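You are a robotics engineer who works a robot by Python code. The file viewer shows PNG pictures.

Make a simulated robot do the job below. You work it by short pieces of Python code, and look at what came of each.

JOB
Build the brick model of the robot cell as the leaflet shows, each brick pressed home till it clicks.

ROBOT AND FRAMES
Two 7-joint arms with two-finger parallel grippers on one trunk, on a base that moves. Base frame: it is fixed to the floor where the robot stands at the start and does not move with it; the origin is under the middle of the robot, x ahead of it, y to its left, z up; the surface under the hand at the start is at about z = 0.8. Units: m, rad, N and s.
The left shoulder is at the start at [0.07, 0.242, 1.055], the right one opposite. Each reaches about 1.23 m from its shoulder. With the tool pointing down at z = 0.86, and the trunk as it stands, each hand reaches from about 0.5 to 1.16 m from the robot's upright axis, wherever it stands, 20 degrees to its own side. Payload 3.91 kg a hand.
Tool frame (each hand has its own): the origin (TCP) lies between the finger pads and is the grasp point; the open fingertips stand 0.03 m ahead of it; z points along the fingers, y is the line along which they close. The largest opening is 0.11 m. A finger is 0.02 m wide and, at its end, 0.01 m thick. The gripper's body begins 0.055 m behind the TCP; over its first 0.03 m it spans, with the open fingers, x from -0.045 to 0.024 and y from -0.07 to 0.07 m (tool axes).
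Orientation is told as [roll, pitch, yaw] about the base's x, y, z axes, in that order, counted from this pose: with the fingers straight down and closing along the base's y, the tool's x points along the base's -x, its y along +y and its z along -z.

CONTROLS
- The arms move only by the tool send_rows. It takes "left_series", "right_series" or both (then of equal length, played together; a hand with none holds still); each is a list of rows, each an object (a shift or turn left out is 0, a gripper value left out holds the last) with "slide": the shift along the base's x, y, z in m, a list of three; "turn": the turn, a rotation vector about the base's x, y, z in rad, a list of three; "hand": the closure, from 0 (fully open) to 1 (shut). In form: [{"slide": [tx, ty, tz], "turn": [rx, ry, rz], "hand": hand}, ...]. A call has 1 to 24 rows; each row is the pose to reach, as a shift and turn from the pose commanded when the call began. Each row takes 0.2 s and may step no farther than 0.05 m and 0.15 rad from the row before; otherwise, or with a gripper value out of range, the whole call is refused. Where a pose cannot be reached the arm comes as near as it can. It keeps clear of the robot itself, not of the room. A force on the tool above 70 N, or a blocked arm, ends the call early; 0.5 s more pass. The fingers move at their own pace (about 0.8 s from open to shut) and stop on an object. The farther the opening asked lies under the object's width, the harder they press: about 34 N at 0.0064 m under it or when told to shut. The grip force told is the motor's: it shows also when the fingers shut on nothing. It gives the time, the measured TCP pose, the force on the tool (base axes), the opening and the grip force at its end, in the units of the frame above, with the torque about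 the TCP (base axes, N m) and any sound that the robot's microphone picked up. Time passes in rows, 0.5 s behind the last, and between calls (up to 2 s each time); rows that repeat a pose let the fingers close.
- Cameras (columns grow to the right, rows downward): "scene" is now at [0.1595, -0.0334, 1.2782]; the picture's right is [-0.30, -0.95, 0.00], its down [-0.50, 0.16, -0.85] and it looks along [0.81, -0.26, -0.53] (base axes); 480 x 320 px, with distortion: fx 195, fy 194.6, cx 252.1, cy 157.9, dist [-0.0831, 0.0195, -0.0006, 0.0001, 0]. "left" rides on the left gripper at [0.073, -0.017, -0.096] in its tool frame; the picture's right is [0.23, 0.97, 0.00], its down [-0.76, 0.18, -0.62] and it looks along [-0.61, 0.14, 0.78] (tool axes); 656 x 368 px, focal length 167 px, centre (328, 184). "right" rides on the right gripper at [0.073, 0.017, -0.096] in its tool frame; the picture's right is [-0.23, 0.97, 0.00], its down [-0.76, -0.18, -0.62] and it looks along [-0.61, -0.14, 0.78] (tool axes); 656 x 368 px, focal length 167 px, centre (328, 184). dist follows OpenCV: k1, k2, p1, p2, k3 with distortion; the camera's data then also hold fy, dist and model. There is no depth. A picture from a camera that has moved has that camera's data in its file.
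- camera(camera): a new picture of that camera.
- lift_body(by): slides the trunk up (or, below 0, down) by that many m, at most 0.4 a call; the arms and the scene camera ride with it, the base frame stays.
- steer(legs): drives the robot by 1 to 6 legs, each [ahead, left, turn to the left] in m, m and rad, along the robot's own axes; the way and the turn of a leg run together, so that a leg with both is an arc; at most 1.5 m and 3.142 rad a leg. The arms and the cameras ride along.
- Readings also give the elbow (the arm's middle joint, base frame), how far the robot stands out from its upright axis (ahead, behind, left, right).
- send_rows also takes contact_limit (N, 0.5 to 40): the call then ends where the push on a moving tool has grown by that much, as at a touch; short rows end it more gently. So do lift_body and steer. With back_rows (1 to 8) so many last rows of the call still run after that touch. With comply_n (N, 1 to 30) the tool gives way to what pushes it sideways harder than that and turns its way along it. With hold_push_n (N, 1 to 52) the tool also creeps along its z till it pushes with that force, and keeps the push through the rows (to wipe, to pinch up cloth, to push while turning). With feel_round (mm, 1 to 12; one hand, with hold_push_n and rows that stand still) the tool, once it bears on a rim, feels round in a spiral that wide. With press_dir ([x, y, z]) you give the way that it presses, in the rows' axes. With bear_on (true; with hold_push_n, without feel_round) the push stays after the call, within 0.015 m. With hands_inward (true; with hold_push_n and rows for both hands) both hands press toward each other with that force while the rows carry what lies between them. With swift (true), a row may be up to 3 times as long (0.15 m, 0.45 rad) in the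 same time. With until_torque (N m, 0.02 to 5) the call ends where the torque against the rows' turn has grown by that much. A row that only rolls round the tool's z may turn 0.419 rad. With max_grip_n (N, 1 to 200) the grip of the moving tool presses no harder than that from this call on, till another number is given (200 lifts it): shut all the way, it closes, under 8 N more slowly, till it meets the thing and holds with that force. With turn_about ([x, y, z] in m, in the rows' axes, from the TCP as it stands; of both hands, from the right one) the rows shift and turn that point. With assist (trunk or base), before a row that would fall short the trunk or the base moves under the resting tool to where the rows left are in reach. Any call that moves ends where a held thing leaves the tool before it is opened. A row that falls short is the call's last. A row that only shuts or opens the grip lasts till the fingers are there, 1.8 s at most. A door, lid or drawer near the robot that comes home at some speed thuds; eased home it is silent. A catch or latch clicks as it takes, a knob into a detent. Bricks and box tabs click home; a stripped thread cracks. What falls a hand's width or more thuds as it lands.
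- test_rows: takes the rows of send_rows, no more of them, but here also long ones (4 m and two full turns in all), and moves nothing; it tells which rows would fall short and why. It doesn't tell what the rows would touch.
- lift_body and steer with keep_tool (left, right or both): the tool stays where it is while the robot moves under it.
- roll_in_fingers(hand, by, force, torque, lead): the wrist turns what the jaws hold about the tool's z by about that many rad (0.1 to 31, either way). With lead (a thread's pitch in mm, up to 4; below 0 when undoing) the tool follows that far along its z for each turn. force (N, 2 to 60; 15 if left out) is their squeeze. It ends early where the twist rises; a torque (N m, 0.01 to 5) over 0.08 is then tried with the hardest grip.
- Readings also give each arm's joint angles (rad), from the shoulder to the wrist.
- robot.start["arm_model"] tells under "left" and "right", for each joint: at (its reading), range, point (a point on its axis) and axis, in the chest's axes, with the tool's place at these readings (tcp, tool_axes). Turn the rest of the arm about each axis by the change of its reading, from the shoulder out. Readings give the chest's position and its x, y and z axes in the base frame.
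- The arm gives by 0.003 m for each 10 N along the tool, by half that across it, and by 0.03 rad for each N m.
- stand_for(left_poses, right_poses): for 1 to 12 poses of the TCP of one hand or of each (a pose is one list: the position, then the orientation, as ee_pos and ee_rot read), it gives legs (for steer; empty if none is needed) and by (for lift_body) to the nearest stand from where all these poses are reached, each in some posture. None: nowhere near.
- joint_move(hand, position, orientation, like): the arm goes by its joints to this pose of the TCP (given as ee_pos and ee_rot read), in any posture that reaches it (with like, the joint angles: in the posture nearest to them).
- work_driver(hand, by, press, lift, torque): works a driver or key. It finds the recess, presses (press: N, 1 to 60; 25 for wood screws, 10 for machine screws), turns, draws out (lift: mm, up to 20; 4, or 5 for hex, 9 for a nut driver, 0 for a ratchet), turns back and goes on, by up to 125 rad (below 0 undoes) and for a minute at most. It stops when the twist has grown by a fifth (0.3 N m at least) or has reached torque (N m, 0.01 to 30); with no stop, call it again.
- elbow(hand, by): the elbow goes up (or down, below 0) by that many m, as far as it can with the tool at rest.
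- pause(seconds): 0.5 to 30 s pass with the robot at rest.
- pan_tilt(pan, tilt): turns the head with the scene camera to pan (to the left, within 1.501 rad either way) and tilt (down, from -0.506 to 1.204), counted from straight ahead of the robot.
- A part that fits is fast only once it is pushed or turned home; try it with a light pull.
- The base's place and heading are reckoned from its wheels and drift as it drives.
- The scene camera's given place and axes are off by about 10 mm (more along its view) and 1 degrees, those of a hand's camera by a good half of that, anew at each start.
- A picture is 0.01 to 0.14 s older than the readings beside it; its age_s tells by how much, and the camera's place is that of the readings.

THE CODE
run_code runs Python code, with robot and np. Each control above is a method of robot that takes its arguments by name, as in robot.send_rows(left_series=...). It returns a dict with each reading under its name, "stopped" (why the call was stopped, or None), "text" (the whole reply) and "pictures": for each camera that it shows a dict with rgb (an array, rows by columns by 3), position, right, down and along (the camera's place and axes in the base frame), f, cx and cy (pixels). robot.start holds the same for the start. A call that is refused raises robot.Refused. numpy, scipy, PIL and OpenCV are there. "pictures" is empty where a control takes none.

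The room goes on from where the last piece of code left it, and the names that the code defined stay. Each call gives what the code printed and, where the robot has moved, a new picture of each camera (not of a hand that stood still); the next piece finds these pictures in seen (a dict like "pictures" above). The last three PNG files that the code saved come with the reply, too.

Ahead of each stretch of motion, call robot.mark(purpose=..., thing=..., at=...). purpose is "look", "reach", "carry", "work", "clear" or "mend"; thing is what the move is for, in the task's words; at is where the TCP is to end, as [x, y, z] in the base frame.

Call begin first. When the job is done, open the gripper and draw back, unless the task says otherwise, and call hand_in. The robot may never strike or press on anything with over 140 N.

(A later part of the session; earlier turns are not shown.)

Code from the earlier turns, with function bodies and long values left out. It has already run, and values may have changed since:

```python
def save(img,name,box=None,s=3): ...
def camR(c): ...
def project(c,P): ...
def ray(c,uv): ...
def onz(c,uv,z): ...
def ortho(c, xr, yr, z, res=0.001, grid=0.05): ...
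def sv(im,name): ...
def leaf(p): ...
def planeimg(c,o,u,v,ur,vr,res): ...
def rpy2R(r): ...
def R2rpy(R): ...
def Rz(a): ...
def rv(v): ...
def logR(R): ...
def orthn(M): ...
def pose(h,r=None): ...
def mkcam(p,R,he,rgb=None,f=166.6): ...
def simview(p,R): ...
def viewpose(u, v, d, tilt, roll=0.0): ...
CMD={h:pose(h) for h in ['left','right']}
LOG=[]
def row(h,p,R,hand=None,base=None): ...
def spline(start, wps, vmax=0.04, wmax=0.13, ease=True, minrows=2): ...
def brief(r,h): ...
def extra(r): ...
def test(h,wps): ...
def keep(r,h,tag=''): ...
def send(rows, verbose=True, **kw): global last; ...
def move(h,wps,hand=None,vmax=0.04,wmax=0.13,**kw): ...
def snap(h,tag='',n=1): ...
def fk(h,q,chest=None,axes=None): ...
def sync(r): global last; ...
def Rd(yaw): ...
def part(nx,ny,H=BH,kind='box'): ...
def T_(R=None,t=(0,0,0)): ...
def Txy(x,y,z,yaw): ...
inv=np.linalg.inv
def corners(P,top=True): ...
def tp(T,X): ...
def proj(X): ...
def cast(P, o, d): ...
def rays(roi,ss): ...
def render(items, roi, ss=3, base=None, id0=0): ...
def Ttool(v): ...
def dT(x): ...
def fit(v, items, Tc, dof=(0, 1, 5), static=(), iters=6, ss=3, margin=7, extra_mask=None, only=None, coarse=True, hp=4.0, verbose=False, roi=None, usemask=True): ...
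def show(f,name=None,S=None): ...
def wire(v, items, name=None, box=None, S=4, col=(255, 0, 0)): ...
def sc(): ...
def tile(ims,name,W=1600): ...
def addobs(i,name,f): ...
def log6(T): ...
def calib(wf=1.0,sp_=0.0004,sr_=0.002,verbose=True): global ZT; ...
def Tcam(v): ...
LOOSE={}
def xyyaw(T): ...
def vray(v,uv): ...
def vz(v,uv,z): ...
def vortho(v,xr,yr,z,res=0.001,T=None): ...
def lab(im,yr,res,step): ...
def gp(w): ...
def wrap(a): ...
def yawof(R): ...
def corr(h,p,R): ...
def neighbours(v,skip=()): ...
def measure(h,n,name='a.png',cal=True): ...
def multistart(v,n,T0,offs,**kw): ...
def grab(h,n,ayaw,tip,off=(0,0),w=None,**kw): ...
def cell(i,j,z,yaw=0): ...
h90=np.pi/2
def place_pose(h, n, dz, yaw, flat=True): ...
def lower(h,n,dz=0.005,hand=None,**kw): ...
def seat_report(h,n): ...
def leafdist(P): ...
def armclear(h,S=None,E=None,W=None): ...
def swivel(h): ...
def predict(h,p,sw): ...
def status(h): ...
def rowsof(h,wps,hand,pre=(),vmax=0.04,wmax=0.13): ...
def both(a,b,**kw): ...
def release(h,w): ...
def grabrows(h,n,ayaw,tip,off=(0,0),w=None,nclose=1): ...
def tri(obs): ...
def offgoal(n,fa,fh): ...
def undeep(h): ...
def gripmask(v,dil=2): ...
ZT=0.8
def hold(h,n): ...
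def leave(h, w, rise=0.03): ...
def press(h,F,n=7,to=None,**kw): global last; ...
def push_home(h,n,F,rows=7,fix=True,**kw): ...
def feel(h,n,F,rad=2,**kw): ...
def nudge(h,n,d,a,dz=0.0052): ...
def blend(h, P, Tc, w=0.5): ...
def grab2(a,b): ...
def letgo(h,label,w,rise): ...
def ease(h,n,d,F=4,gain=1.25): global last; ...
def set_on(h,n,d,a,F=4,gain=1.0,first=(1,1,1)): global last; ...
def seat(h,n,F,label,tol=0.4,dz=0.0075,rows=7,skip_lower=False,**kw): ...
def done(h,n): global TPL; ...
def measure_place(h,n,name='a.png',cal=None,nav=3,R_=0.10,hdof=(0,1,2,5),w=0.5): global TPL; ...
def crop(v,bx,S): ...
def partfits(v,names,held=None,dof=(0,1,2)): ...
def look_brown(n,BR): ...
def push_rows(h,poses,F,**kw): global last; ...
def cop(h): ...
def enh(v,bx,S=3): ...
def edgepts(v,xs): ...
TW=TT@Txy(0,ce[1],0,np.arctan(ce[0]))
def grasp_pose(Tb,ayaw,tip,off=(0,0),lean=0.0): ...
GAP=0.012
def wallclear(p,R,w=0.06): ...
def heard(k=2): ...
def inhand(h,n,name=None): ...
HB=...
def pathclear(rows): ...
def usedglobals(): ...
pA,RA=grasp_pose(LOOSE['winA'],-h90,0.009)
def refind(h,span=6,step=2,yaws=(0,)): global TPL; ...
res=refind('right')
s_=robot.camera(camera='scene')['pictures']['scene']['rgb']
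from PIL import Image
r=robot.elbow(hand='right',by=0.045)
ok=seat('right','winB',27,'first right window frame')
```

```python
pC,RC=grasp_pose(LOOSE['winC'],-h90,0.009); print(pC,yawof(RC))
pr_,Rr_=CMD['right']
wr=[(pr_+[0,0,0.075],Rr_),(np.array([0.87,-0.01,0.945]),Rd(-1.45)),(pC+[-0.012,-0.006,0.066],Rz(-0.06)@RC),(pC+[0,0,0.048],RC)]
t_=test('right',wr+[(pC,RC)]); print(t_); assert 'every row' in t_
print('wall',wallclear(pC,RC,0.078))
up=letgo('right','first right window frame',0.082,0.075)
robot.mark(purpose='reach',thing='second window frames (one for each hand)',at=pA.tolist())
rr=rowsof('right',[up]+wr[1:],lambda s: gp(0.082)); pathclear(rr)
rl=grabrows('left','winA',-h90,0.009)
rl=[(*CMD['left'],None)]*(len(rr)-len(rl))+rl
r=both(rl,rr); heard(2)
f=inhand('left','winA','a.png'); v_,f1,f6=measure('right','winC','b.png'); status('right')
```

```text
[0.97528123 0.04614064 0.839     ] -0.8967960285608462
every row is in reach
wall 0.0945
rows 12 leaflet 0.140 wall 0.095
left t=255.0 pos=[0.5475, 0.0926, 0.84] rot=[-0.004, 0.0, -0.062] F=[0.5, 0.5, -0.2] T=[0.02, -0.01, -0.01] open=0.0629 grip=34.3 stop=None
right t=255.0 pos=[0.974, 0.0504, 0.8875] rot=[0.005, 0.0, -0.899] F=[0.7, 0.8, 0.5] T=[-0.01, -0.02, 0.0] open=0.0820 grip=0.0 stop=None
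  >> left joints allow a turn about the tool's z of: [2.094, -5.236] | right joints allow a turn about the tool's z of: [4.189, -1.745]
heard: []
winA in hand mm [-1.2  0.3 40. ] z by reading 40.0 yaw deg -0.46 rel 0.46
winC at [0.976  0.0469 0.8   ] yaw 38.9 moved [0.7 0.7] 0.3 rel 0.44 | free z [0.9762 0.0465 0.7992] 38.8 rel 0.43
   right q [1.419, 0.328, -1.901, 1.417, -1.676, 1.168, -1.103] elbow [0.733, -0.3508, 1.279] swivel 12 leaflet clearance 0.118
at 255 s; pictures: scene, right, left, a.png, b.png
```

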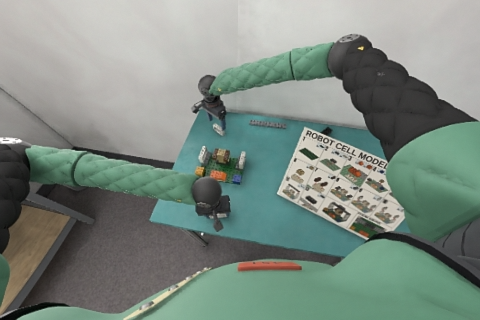

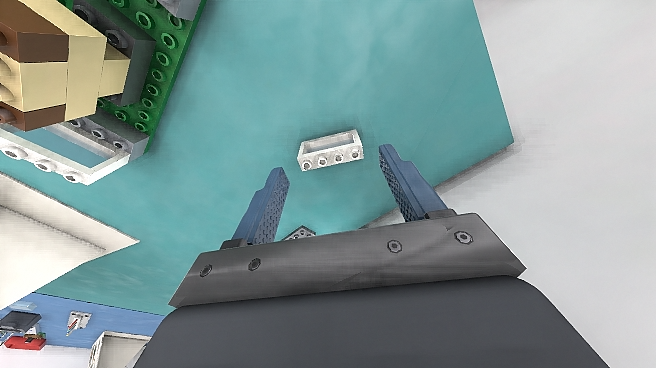

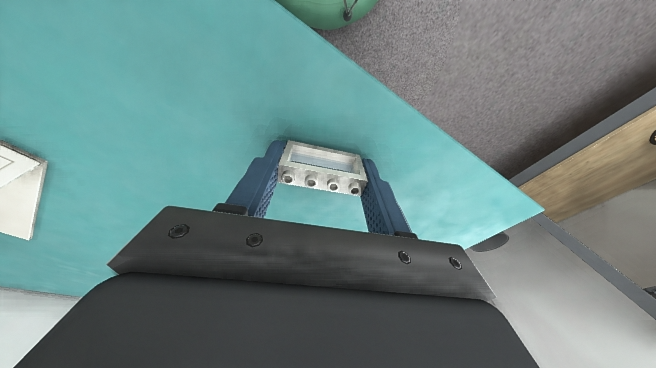

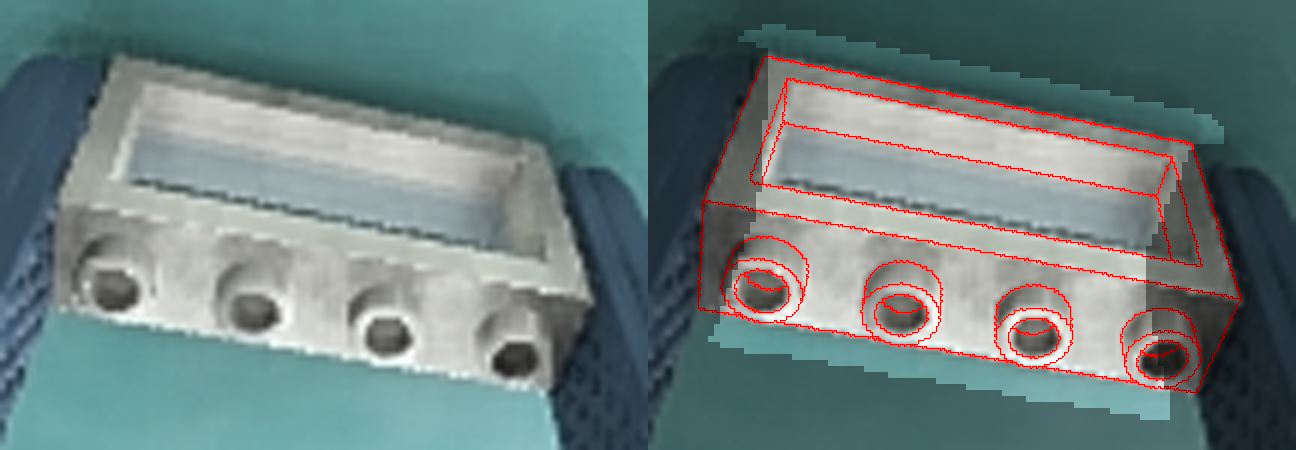

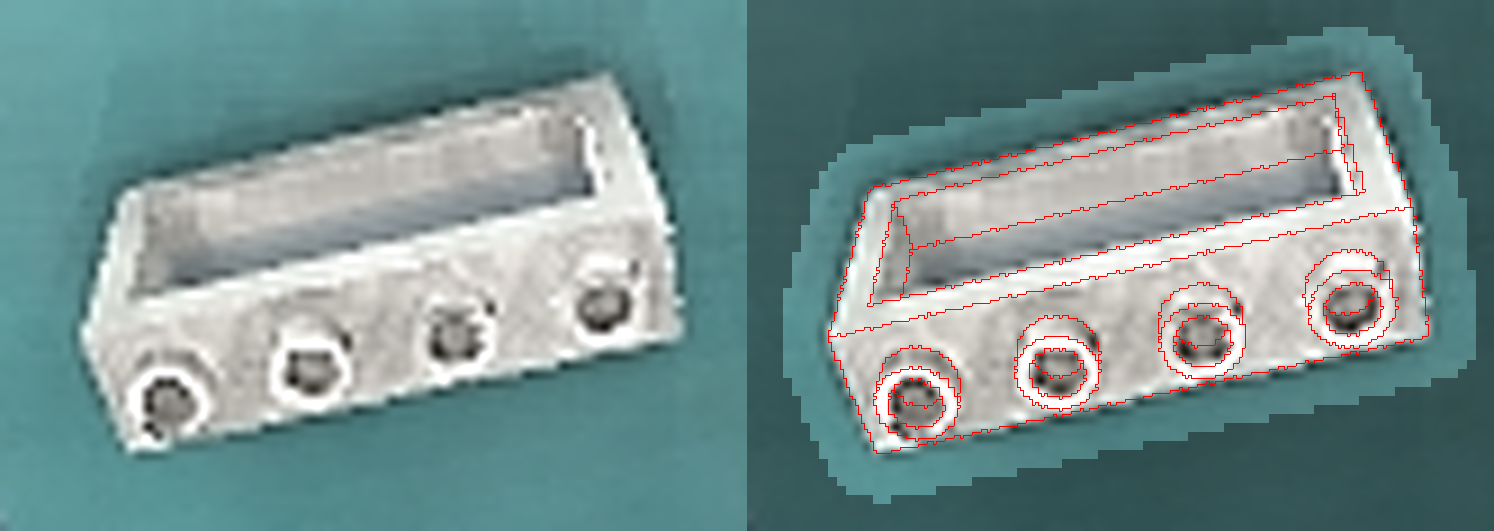

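```python
robot.mark(purpose='reach',thing='second right window frame',at=pC.tolist())
r=send({'right':grabrows('right','winC',-h90,0.009)})
f=inhand('right','winC','b.png')
pR,RR_=place_pose('right','winC',0.013,-1.93); print(pR,yawof(RR_))
pr_,Rr_=CMD['right']; pc_,Rc_=corr('right',pR,RR_)
wr=[(pr_+[-0.004,0,0.035],Rz(-0.04)@Rr_),(np.array([0.88,-0.025,0.932]),Rd(-1.5)),(pc_+[0.014,-0.003,0.016],Rc_),(pc_,Rc_)]
t_=test('right',wr); assert 'every row' in t_, t_
robot.mark(purpose='carry',thing='second right window frame',at=pR.tolist())
r=move('right',wr); heard(2)
v_,fa,fh=measure_place('right','winC'); status('right')
```

```text
right t=257.3 pos=[0.9764, 0.048, 0.8391] rot=[0.002, 0.0, -0.892] F=[-0.1, -0.2, 0.9] T=[0.03, -0.04, 0.03] open=0.0630 grip=34.2 stop=None
  >> right joints allow a turn about the tool's z of: [4.189, -1.745]
winC in hand mm [-1.7 -0.2 40.9] z by reading 39.9 yaw deg 0.11 rel 0.52
[ 0.75717036 -0.03464829  0.91741136] -1.9247344980947934
right t=260.1 pos=[0.7564, -0.0365, 0.9171] rot=[0.005, -0.003, -1.924] F=[0.3, -0.5, -0.3] T=[-0.02, 0.04, 0.02] open=0.0630 grip=34.3 stop=None
  >> right joints allow a turn about the tool's z of: [2.793, -3.316]
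heard: []
plate [0.756  0.0566 0.7995] yaw -110.50 tilt mrad [ 3.8 -1.6] rel 0.48 | held raw [-2.  -0.4 41.5] used [-1.4 -0.2 40.7] rel 0.47
  part vs goal (goal axes) mm [ 0.64 -0.51 13.07] yaw deg 0.33 tilt deg [-0.41  0.18]
   right q [1.438, 0.616, -1.946, 2.032, -1.899, 1.229, 0.283] elbow [0.6772, -0.4947, 1.2953] swivel 10 leaflet clearance 0.068
at 260 s; pictures: scene, right, b.png, a.png
```

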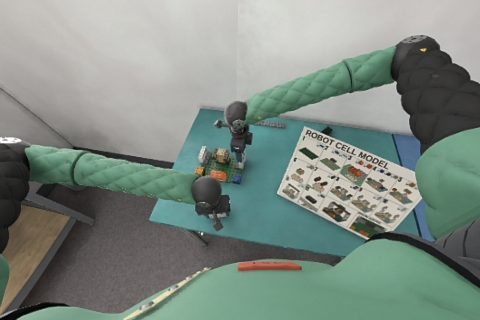

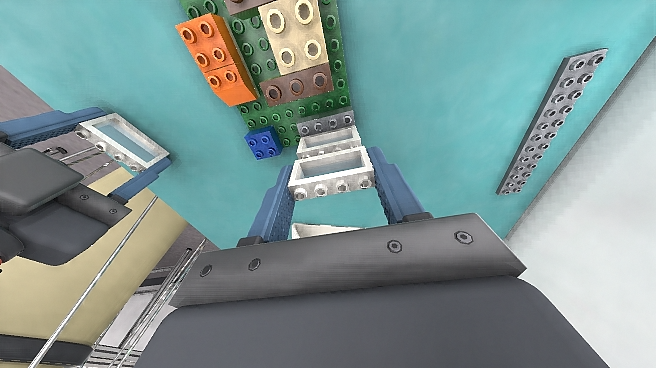

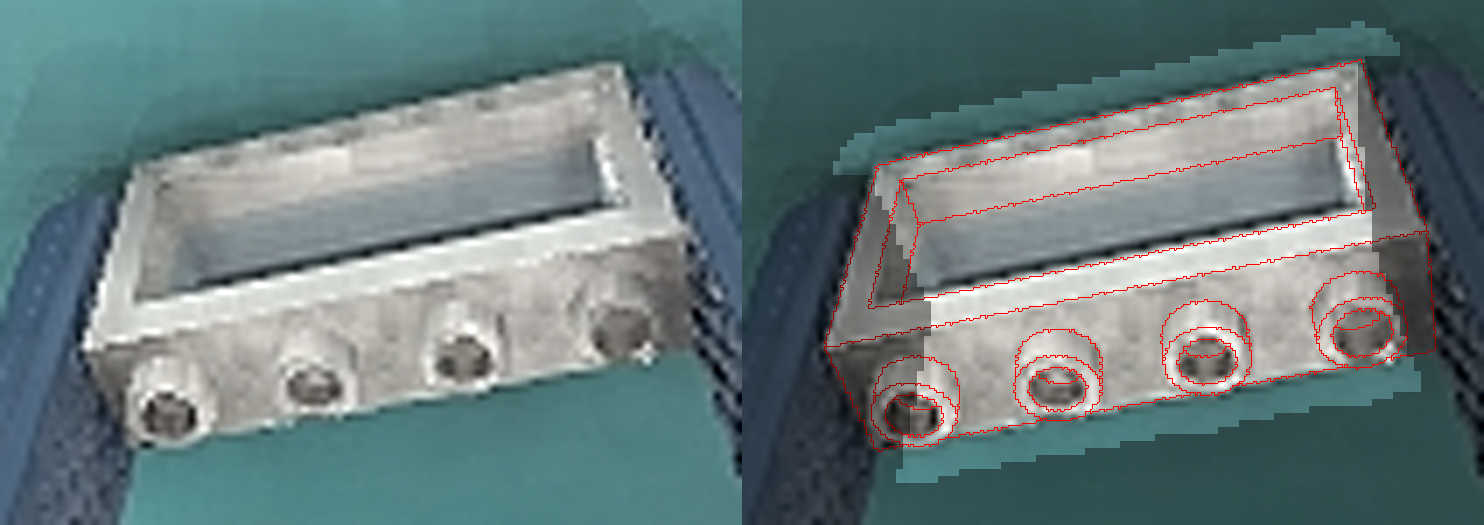

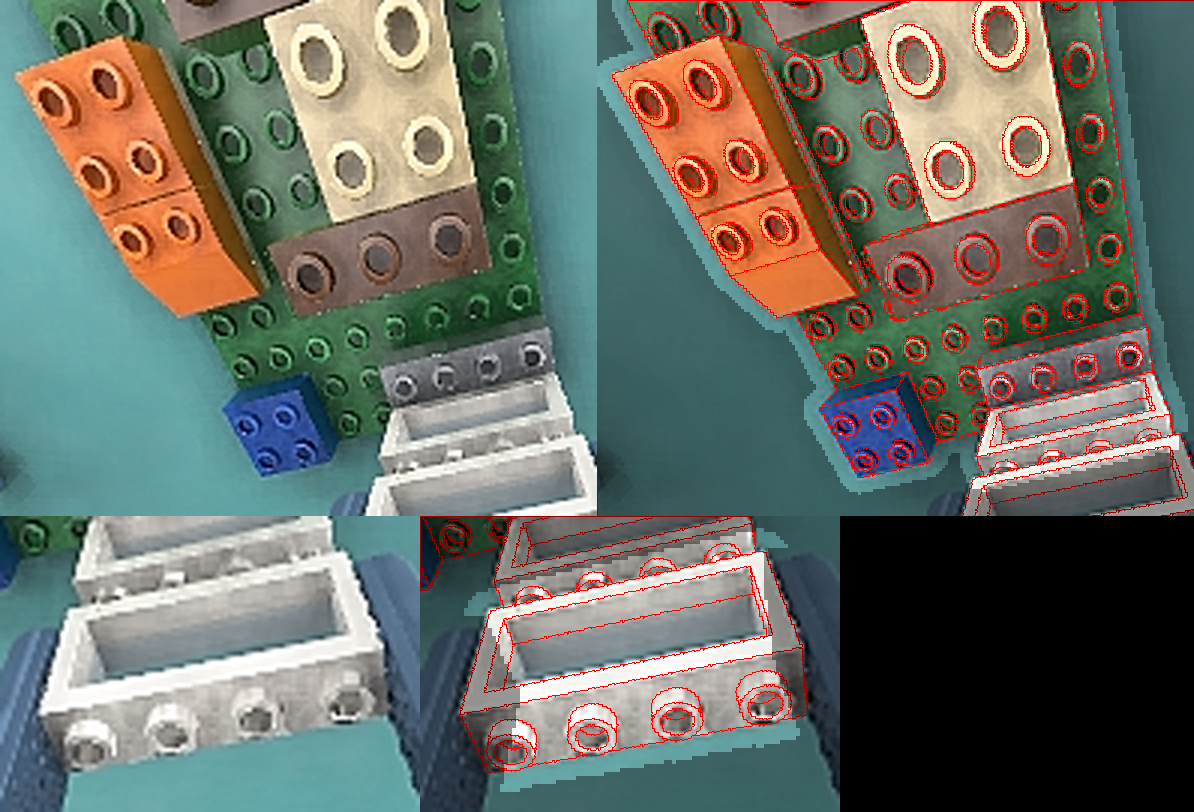

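```python
ok=seat('right','winC',26,'second right window frame'); heard(3)
if not ok: cop('right')
```

```text
right t=260.8 pos=[0.7574, -0.0343, 0.9136] rot=[-0.004, -0.008, -1.934] F=[0.5, -0.1, 0.1] T=[-0.01, -0.04, 0.03] open=0.0630 grip=33.7 stop=None
  >> right joints allow a turn about the tool's z of: [2.793, -3.316]
plate [0.757  0.0577 0.8012] yaw -110.59 tilt mrad [3.6 1.1] rel 0.48 | held raw [-1.9 -0.3 41.4] used [-1.3 -0.2 40.6] rel 0.46
  part vs goal (goal axes) mm [0.21 0.25 7.65] yaw deg -0.28 tilt deg [0.18 0.32]
right t=262.4 pos=[0.7579, -0.0353, 0.9087] rot=[0.0, -0.012, -1.934] F=[-3.6, -0.7, 25.4] T=[-0.23, 0.1, -0.07] open=0.0630 grip=34.1 stop=None
  >> 
plate [0.7572 0.0562 0.8006] yaw -110.53 tilt mrad [3.5 0.8] rel 0.49 | held raw [-1.6 -0.2 41. ] used [-1.2 -0.1 40.4] rel 0.48
  part vs goal (goal axes) mm [0.33 0.79 3.62] yaw deg -0.15 tilt deg [-0.05  0.58]
NOT HOME
heard: []
  centre of push from the brick centre (i,j) mm [5.2 4.6] force (i,j,z) [ 2.  -3.2 25.4]
at 262 s; pictures: scene, right, a.png
```

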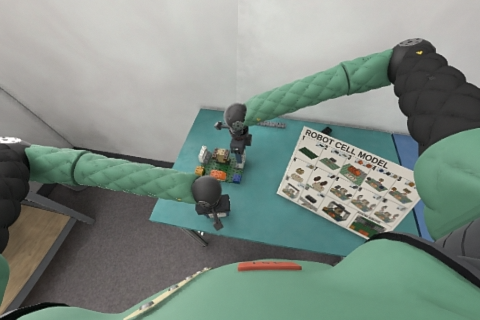

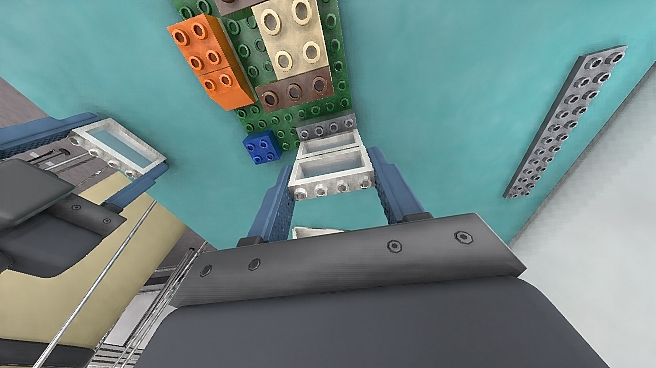

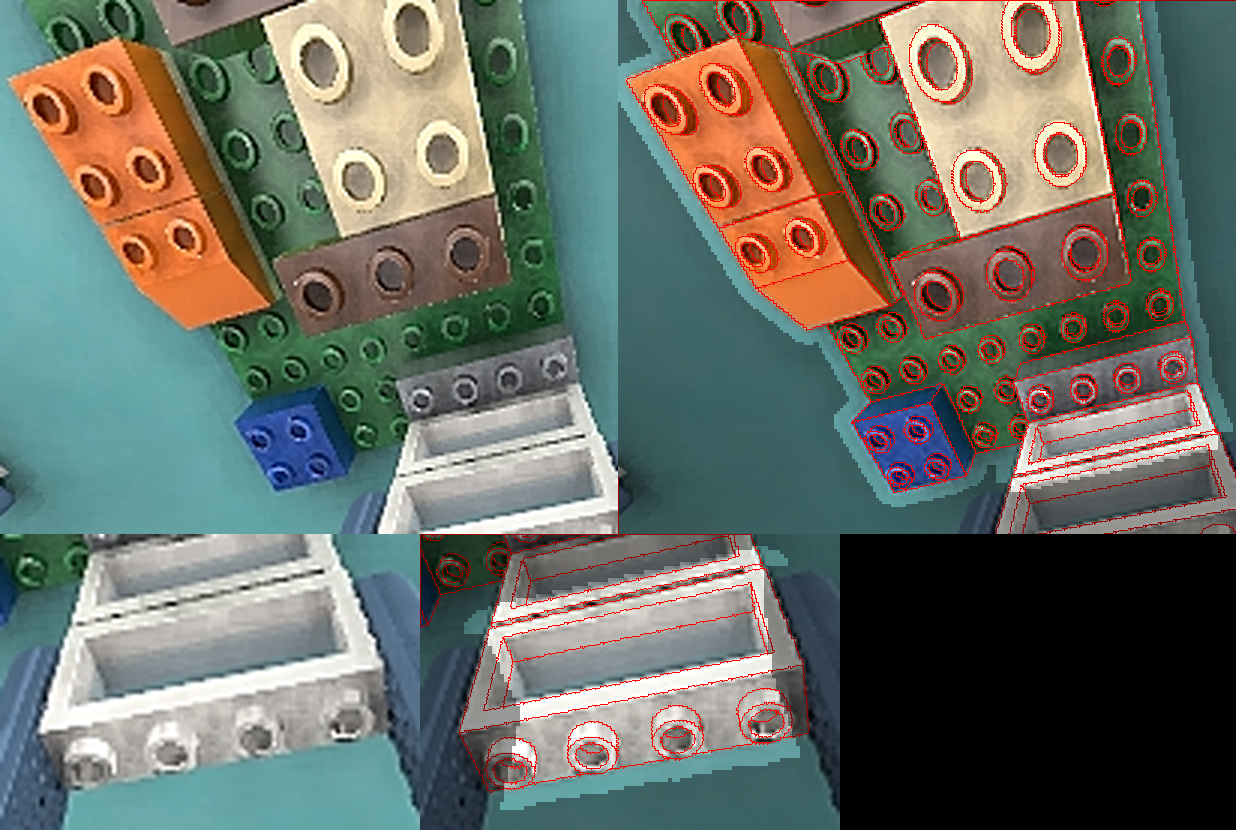

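```python
d,a=offgoal('winC',*measure_place('right','winC',name=None)[1:])
r=ease('right','winC',d,F=4,gain=1.1)
v_,fa,fh=measure_place('right','winC'); cop('right'); heard(1)
```

```text
plate [0.7573 0.0562 0.8006] yaw -110.53 tilt mrad [3.4 0.9] rel 0.49 | held raw [-1.8 -0.4 41.2] used [-1.2 -0.2 40.6] rel 0.47
  part vs goal (goal axes) mm [0.23 0.73 3.45] yaw deg -0.12 tilt deg [-0.04  0.57]
right t=263.7 pos=[0.7564, -0.0359, 0.9067] rot=[-0.003, -0.006, -1.933] F=[0.7, 0.5, 2.8] T=[0.03, 0.02, 0.05] open=0.0630 grip=34.6 stop=None n about the tool's z of: [3.316, -3.316]
plate [0.7567 0.0568 0.7993] yaw -110.52 tilt mrad [ 2.9 -0.4] rel 0.49 | held raw [-1.4 -0.2 40.7] used [-1.1 -0.1 40.3] rel 0.46
  part vs goal (goal axes) mm [-0.19 -0.27  3.17] yaw deg -0.25 tilt deg [0.13 0.31]
  centre of push from the brick centre (i,j) mm [  1.4 -17.1] force (i,j,z) [-0.7  0.5  2.8]
heard: []
at 264 s; pictures: scene, a.png
```

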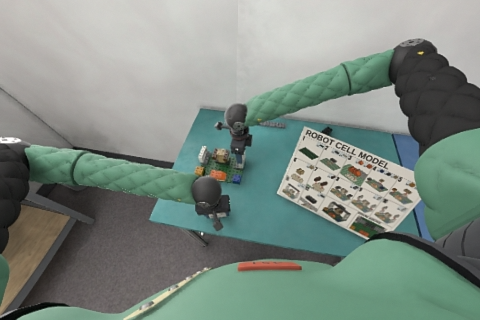

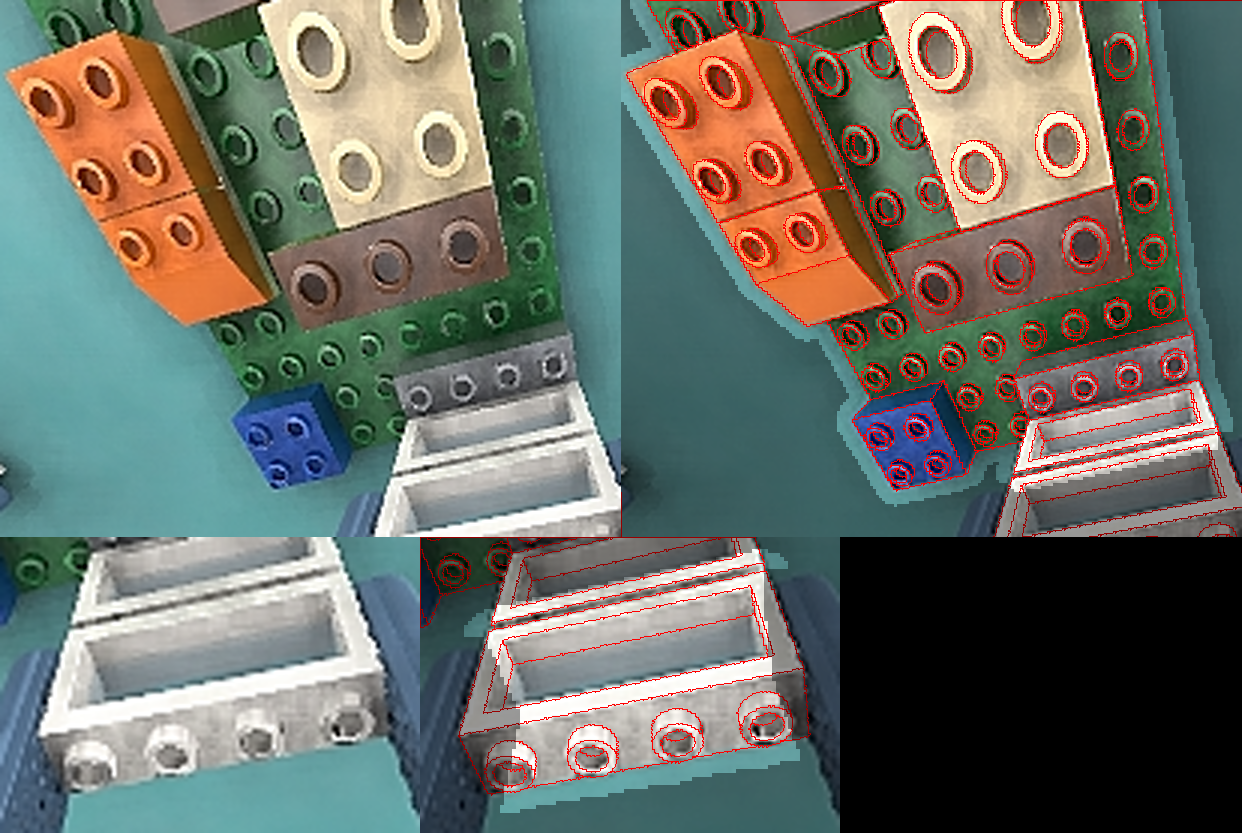

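```python
ok=push_home('right','winC',27,fix=False); heard(2)
if not ok: cop('right')
```

```text
right t=265.2 pos=[0.7575, -0.0352, 0.9022] rot=[0.001, -0.002, -1.93] F=[-2.9, -2.5, 27.2] T=[0.01, -0.03, 0.02] open=0.0630 grip=34.1 stop=None
  >> heard: click
plate [0.7578 0.0575 0.7983] yaw -110.48 tilt mrad [2.6 0.2] rel 0.49 | held raw [-1.6 -0.2 41. ] used [-1.2 -0.2 40.5] rel 0.48
  part vs goal (goal axes) mm [-0.1  -0.32 -0.61] yaw deg 0.06 tilt deg [-0.08  0.05]
SEATED
heard: ['heard: click']
at 265 s; pictures: scene, right, a.png
```

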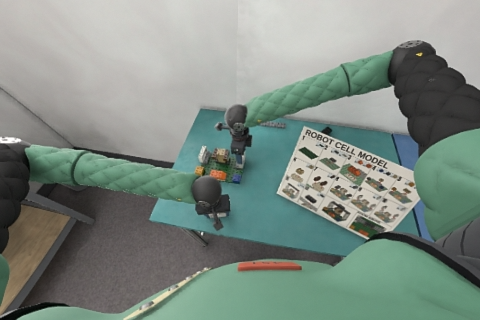

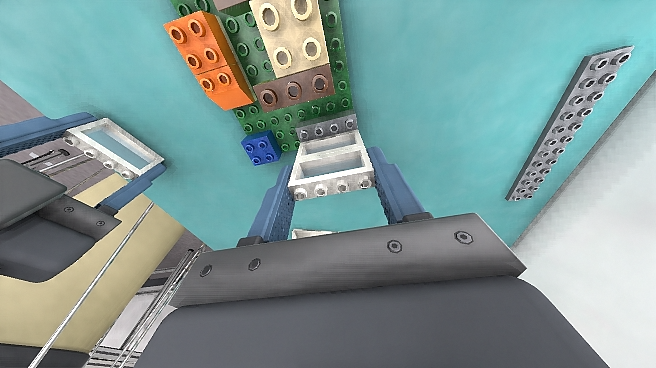

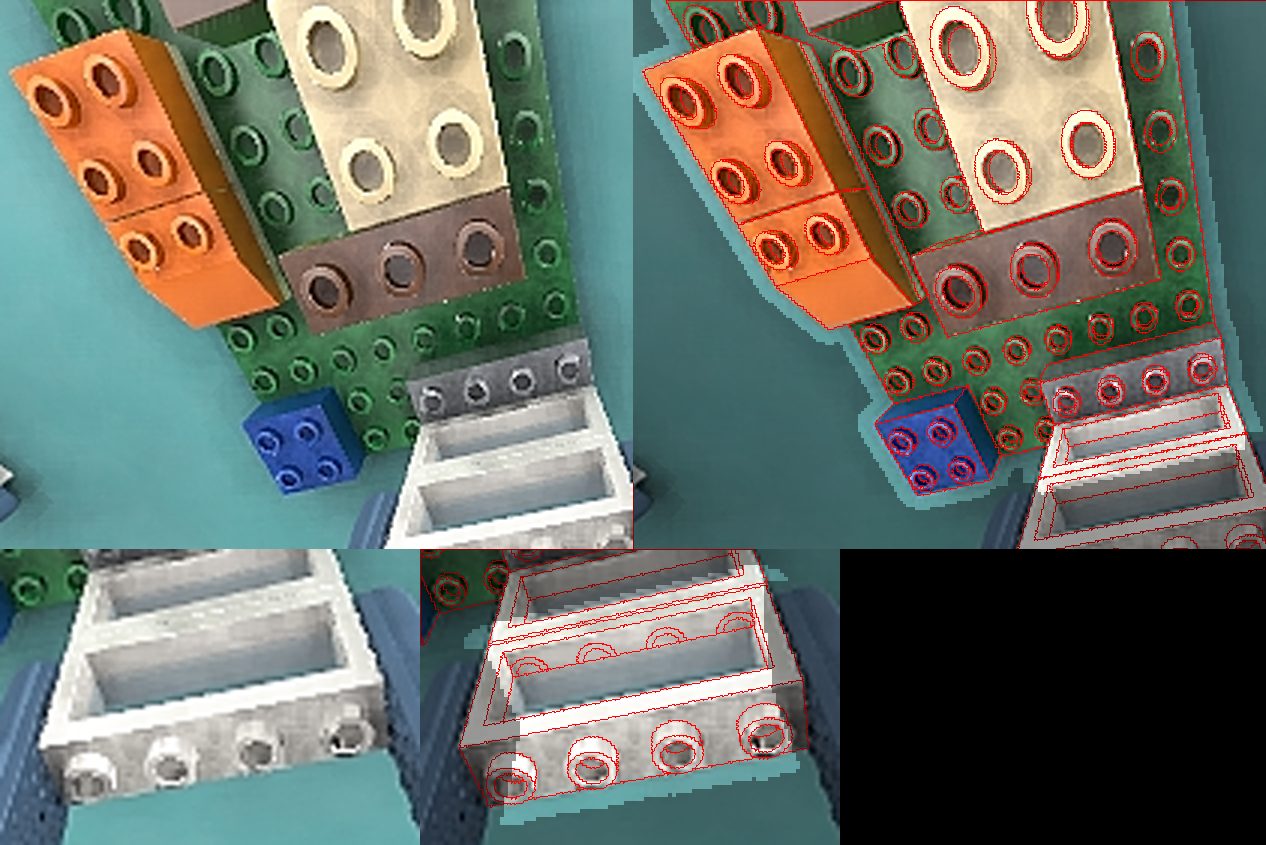

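```python
pM,RM=grasp_pose(LOOSE['beam'],-np.pi,0.002); print(pM,yawof(RM),'wall',wallclear(pM,RM,0.046),GAP, tp(inv(TW),LOOSE['beam'][:3,3]),np.degrees(xyyaw(TW)[2]))
pr_,Rr_=CMD['right']; nW=TW[:3,1]; print(nW)
wr=[(pr_+[0,0,0.072],Rr_),(np.array([0.88,-0.135,0.955]),RM),(pM-0.012*nW+[0,0,0.062],RM),(pM-0.006*nW+[0,0,0.04],RM)]
print(test('right',wr+[(pM,RM)])); pathclear(rowsof('right',wr,None))
pL,RL=place_pose('left','winA',0.013,1.21); print(pL,yawof(RL))
pc_,Rc_=corr('left',pL,RL); pa_,Ra_=CMD['left']
wl=[(pa_+[0.002,0.002,0.035],Rz(0.04)@Ra_),(np.array([0.68,0.15,0.93]),Rd(0.65)),(pc_+[-0.012,0.004,0.017],Rz(-0.04)@Rc_),(pc_,Rc_)]
print(test('left',wl)); print(len(rowsof('left',wl,None)))
print(HB)
```

```text
[ 0.97962706 -0.20626191  0.832     ] -1.9153424290443157 wall 0.0091 0.012 [-0.13186059 -0.05887321  0.8       ] -110.73664569802068
[ 0.93521776 -0.35407307  0.        ]
every row is in reach
rows 11 leaflet 0.135 wall 0.015
[0.81827556 0.12759921 0.91701419] 1.205444808645123
every row is in reach
12
[[-0.045  -0.061  -0.055 ]
 [-0.045  -0.061  -0.085 ]
 [-0.045  -0.061  -0.115 ]
 [-0.045  -0.0305 -0.055 ]
 [-0.045  -0.0305 -0.085 ]
 [-0.045  -0.0305 -0.115 ]
 [-0.045   0.     -0.055 ]
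 [-0.045   0.     -0.085 ]
 [-0.045   0.     -0.115 ]
 [-0.045   0.0305 -0.055 ]
 [-0.045   0.0305 -0.085 ]
 [-0.045   0.0305 -0.115 ]
 [-0.045   0.061  -0.055 ]
 [-0.045   0.061  -0.085 ]
 [-0.045   0.061  -0.115 ]
 [-0.01   -0.061  -0.055 ]
 [-0.01   -0.061  -0.085 ]
 [-0.01   -0.061  -0.115 ]
 [-0.01   -0.0305 -0.055 ]
 [-0.01   -0.0305 -0.085 ]
 [-0.01   -0.0305 -0.115 ]
 [-0.01    0.     -0.055 ]
 [-0.01    0.     -0.085 ]
 [-0.01    0.     -0.115 ]
 [-0.01    0.0305 -0.055 ]
 [-0.01    0.0305 -0.085 ]
 [-0.01    0.0305 -0.115 ]
 [-0.01    0.061  -0.055 ]
 [-0.01    0.061  -0.085 ]
 [-0.01    0.061  -0.115 ]
 [ 0.024  -0.061  -0.055 ]
 [ 0.024  -0.061  -0.085 ]
 [ 0.024  -0.061  -0.115 ]
 [ 0.024  -0.0305 -0.055 ]
 [ 0.024  -0.0305 -0.085 ]
 [ 0.024  -0.0305 -0.115 ]
 [ 0.024   0.     -0.055 ]
 [ 0.024   0.     -0.085 ]
 [ 0.024   0.     -0.115 ]
 [ 0.024   0.0305 -0.055 ]
 [ 0.024   0.0305 -0.085 ]
 [ 0.024   0.0305 -0.115 ]
 [ 0.024   0.061  -0.055 ]
 [ 0.024   0.061  -0.085 ]
 [ 0.024   0.061  -0.115 ]
 [ 0.06   -0.04   -0.08  ]
 [ 0.06   -0.04   -0.1   ]
 [ 0.06   -0.04   -0.125 ]
 [ 0.06    0.     -0.08  ]
 [ 0.06    0.     -0.1   ]
 [ 0.06    0.     -0.125 ]
 [ 0.06    0.04   -0.08  ]
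 [ 0.06    0.04   -0.1   ]
 [ 0.06    0.04   -0.125 ]
 [ 0.085  -0.04   -0.08  ]
 [ 0.085  -0.04   -0.1   ]
 [ 0.085  -0.04   -0.125 ]
 [ 0.085   0.     -0.08  ]
 [ 0.085   0.     -0.1   ]
 [ 0.085   0.     -0.125 ]
 [ 0.085   0.04   -0.08  ]
 [ 0.085   0.04   -0.1   ]
 [ 0.085   0.04   -0.125 ]
 [ 0.106  -0.04   -0.08  ]
 [ 0.106  -0.04   -0.1   ]
 [ 0.106  -0.04   -0.125 ]
 [ 0.106   0.     -0.08  ]
 [ 0.106   0.     -0.1   ]
 [ 0.106   0.     -0.125 ]
 [ 0.106   0.04   -0.08  ]
 [ 0.106   0.04   -0.1   ]
 [ 0.106   0.04   -0.125 ]
 [-0.01   -0.045   0.04  ]
 [-0.01   -0.045   0.    ]
 [-0.01   -0.045  -0.03  ]
 [-0.01    0.045   0.04  ]
 [-0.01    0.045   0.    ]
 [-0.01    0.045  -0.03  ]
 [ 0.01   -0.045   0.04  ]
 [ 0.01   -0.045   0.    ]
 [ 0.01   -0.045  -0.03  ]
 [ 0.01    0.045   0.04  ]
 [ 0.01    0.045   0.    ]
 [ 0.01    0.045  -0.03  ]]
at 265 s; pictures: scene
```

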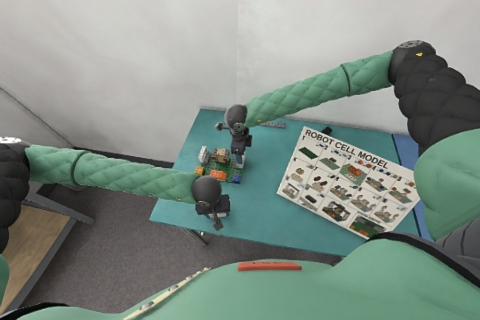

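```python
up=letgo('right','second right window frame',0.082,0.072)
wr=[up,(np.array([0.88,-0.135,0.955]),RM),(pM-0.016*nW+[0,0,0.062],RM),(pM-0.009*nW+[0,0,0.04],RM)]
rr=rowsof('right',wr,lambda s: gp(0.082) if s<1.3 else gp(0.046)); pathclear(rr)
rl=rowsof('left',wl,None); rl=[(*CMD['left'],None)]*1+rl
robot.mark(purpose='carry',thing='second left window frame (right hand goes to the long plate)',at=pL.tolist())
r=both(rl,rr); heard(2)
v_,f1,f6=measure('right','beam','b.png'); v_,fa,fh=measure_place('left','winA'); status('right')
```

```text
rows 11 leaflet 0.136 wall 0.018
left t=270.4 pos=[0.8182, 0.1267, 0.9167] rot=[-0.013, -0.004, 1.207] F=[-0.3, -0.4, -0.4] T=[-0.03, -0.02, 0.0] open=0.0629 grip=34.7 stop=None
right t=270.4 pos=[0.9719, -0.1996, 0.8729] rot=[0.004, -0.001, -1.924] F=[0.1, 0.1, 0.3] T=[-0.03, 0.0, -0.01] open=0.0461 grip=0.1 stop=None
  >> left joints allow a turn about the tool's z of: [2.443, -4.014] | right joints allow a turn about the tool's z of: [3.316, -2.618]
heard: []
beam at [ 0.9804 -0.2057  0.8   ] yaw 70.1 moved [0.8 0.5] -0.2 rel 0.55 | free z [ 0.9804 -0.2058  0.7993] 70.1 rel 0.53
plate [0.7579 0.0575 0.8   ] yaw -110.58 tilt mrad [2.9 4.4] rel 0.46 | held raw [-1.3  0.5 40.2] used [-1.2  0.5 40.1] rel 0.51
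  part vs goal (goal axes) mm [ 0.08 -1.12 13.08] yaw deg 0.08 tilt deg [-0.58 -0.52]
   right q [1.41, 0.691, -1.906, 1.543, -1.705, 1.127, -0.311] elbow [0.6518, -0.528, 1.283] swivel 14 leaflet clearance 0.116
at 270 s; pictures: scene, right, left, b.png, a.png
```

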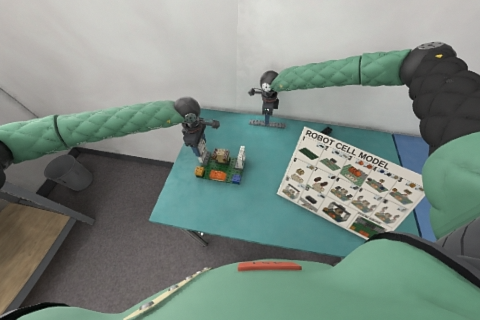

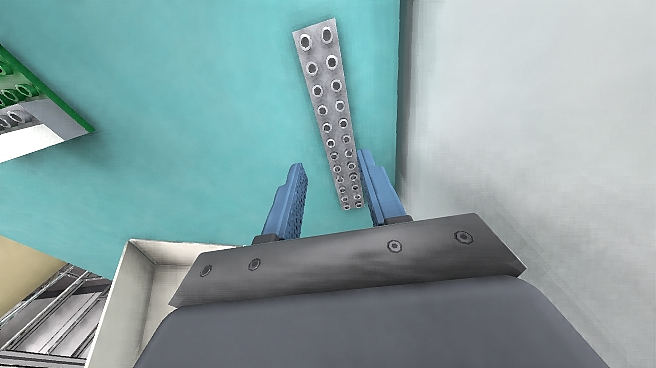

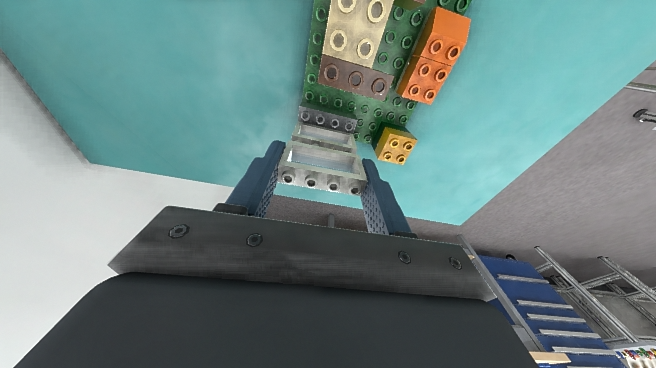

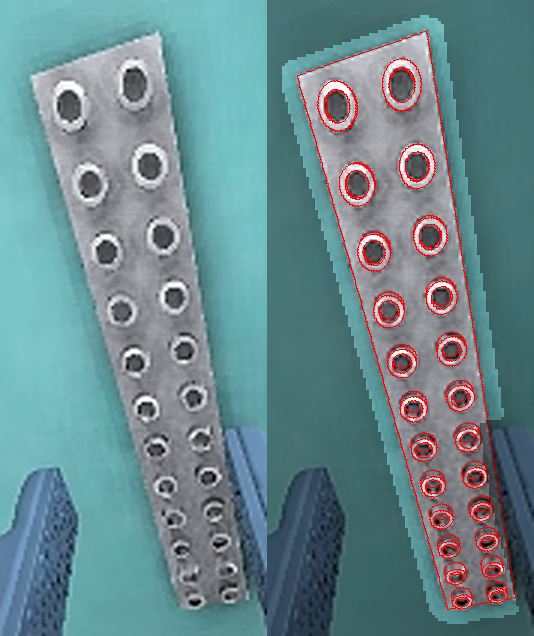

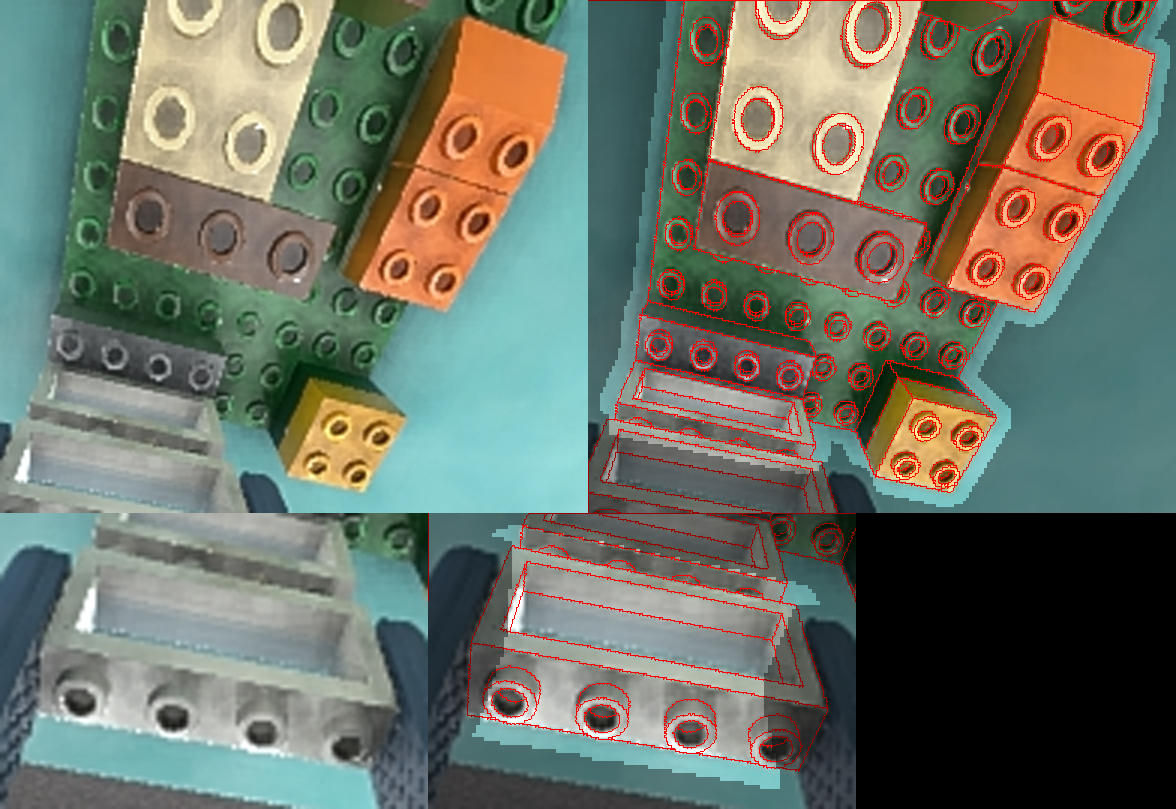

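```python
ok=seat('left','winA',27,'second left window frame',tol=0.0); heard(3)
if not ok: cop('left')
```

```text
left t=271.1 pos=[0.8188, 0.1277, 0.9116] rot=[0.0, 0.004, 1.209] F=[0.6, -0.2, -1.1] T=[0.0, 0.03, 0.04] open=0.0629 grip=33.9 stop=None
  >> left joints allow a turn about the tool's z of: [2.443, -4.189]
plate [0.7583 0.0571 0.7991] yaw -110.47 tilt mrad [0.8 1.5] rel 0.45 | held raw [-1.2  0.5 40.2] used [-1.2  0.5 40.1] rel 0.48
  part vs goal (goal axes) mm [-0.44  0.15  8.58] yaw deg 0.17 tilt deg [0.22 0.13]
  set on: F [-0.2, 0.5, -0.7] T [0.01, -0.03, -0.03] z 0.908 None False
plate [0.7588 0.0583 0.8004] yaw -110.47 tilt mrad [0.1 3.3] rel 0.45 | held raw [-0.9  0.4 39.8] used [-1.   0.4 39.9] rel 0.45
  part vs goal (goal axes) mm [0.11 0.26 3.96] yaw deg 0.07 tilt deg [0.18 0.05]
left t=273.8 pos=[0.8202, 0.1284, 0.9038] rot=[-0.001, 0.006, 1.207] F=[-2.4, 3.3, 26.1] T=[0.13, 0.12, -0.03] open=0.0629 grip=33.9 stop=None
  >> heard: click
plate [0.7592 0.0576 0.8007] yaw -110.61 tilt mrad [2.6 6.7] rel 0.46 | held raw [-1.3  0.5 40.3] used [-1.2  0.5 40.1] rel 0.51
  part vs goal (goal axes) mm [-0.27  0.28 -0.44] yaw deg 0.29 tilt deg [ 0.17 -0.07]
SEATED
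heard: ['heard: click']
at 274 s; pictures: scene, left, a.png
```

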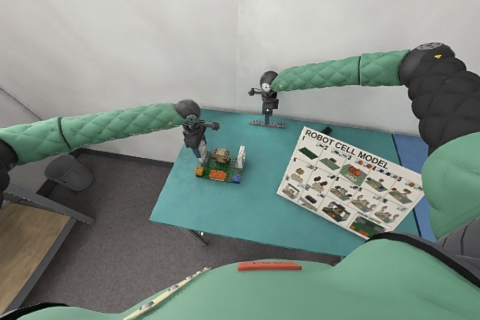

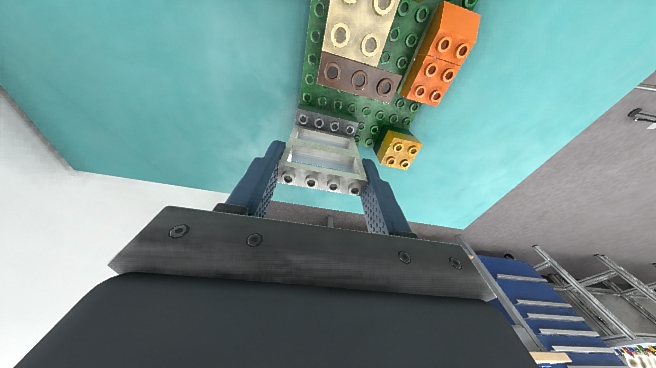

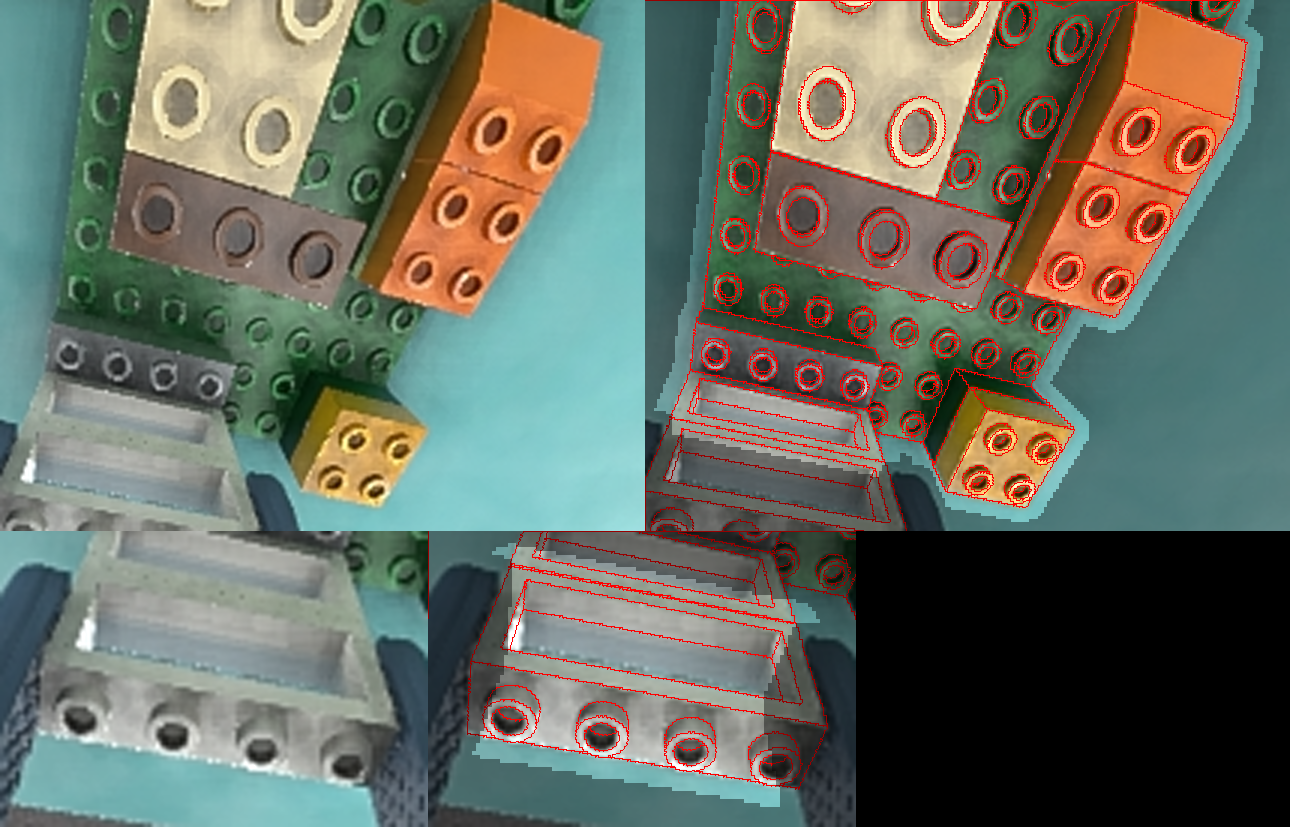

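```python
pl_,Rl_=CMD['left']
pK=np.array([0.835,0.315,0.985])
wl=[(pl_+[0,0,0.068],Rl_),(np.array([0.828,0.22,0.985]),Rd(0.65)),(pK,Rd(0.0))]
t_=test('left',wl); assert 'every row' in t_,t_
print(wallclear(pK,Rd(0.0)))
up=letgo('left','second left window frame',0.082,0.068)
rl=rowsof('left',[up]+wl[1:],gp(0.082))
rr=grabrows('right','beam',-np.pi,0.002); print(len(rl),len(rr)); pathclear(rr)
rr=[(*CMD['right'],None)]*(len(rl)-len(rr))+rr
robot.mark(purpose='reach',thing='long grey 2x12 plate (left hand draws back)',at=rr[-1][0].tolist())
r=both(rl,rr); heard(2)
f=inhand('right','beam','a.png')
```

```text
0.327
13 6
rows 6 leaflet 0.209 wall 0.007
left t=279.7 pos=[0.8327, 0.3142, 0.9839] rot=[-0.006, 0.011, 0.0] F=[-0.6, 0.1, 0.1] T=[-0.02, 0.0, 0.02] open=0.0821 grip=0.1 stop=None
right t=279.7 pos=[0.9794, -0.2051, 0.8321] rot=[-0.001, -0.004, -1.913] F=[0.9, 0.4, 1.2] T=[0.08, -0.06, 0.01] open=0.0308 grip=34.4 stop=None
  >> left joints allow a turn about the tool's z of: [0.873, -5.236] | right joints allow a turn about the tool's z of: [3.316, -2.618]
heard: []
beam in hand mm [-1.   0.  33.4] z by reading 32.9 yaw deg -0.28 rel 0.49
at 280 s; pictures: scene, right, left, a.png
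```

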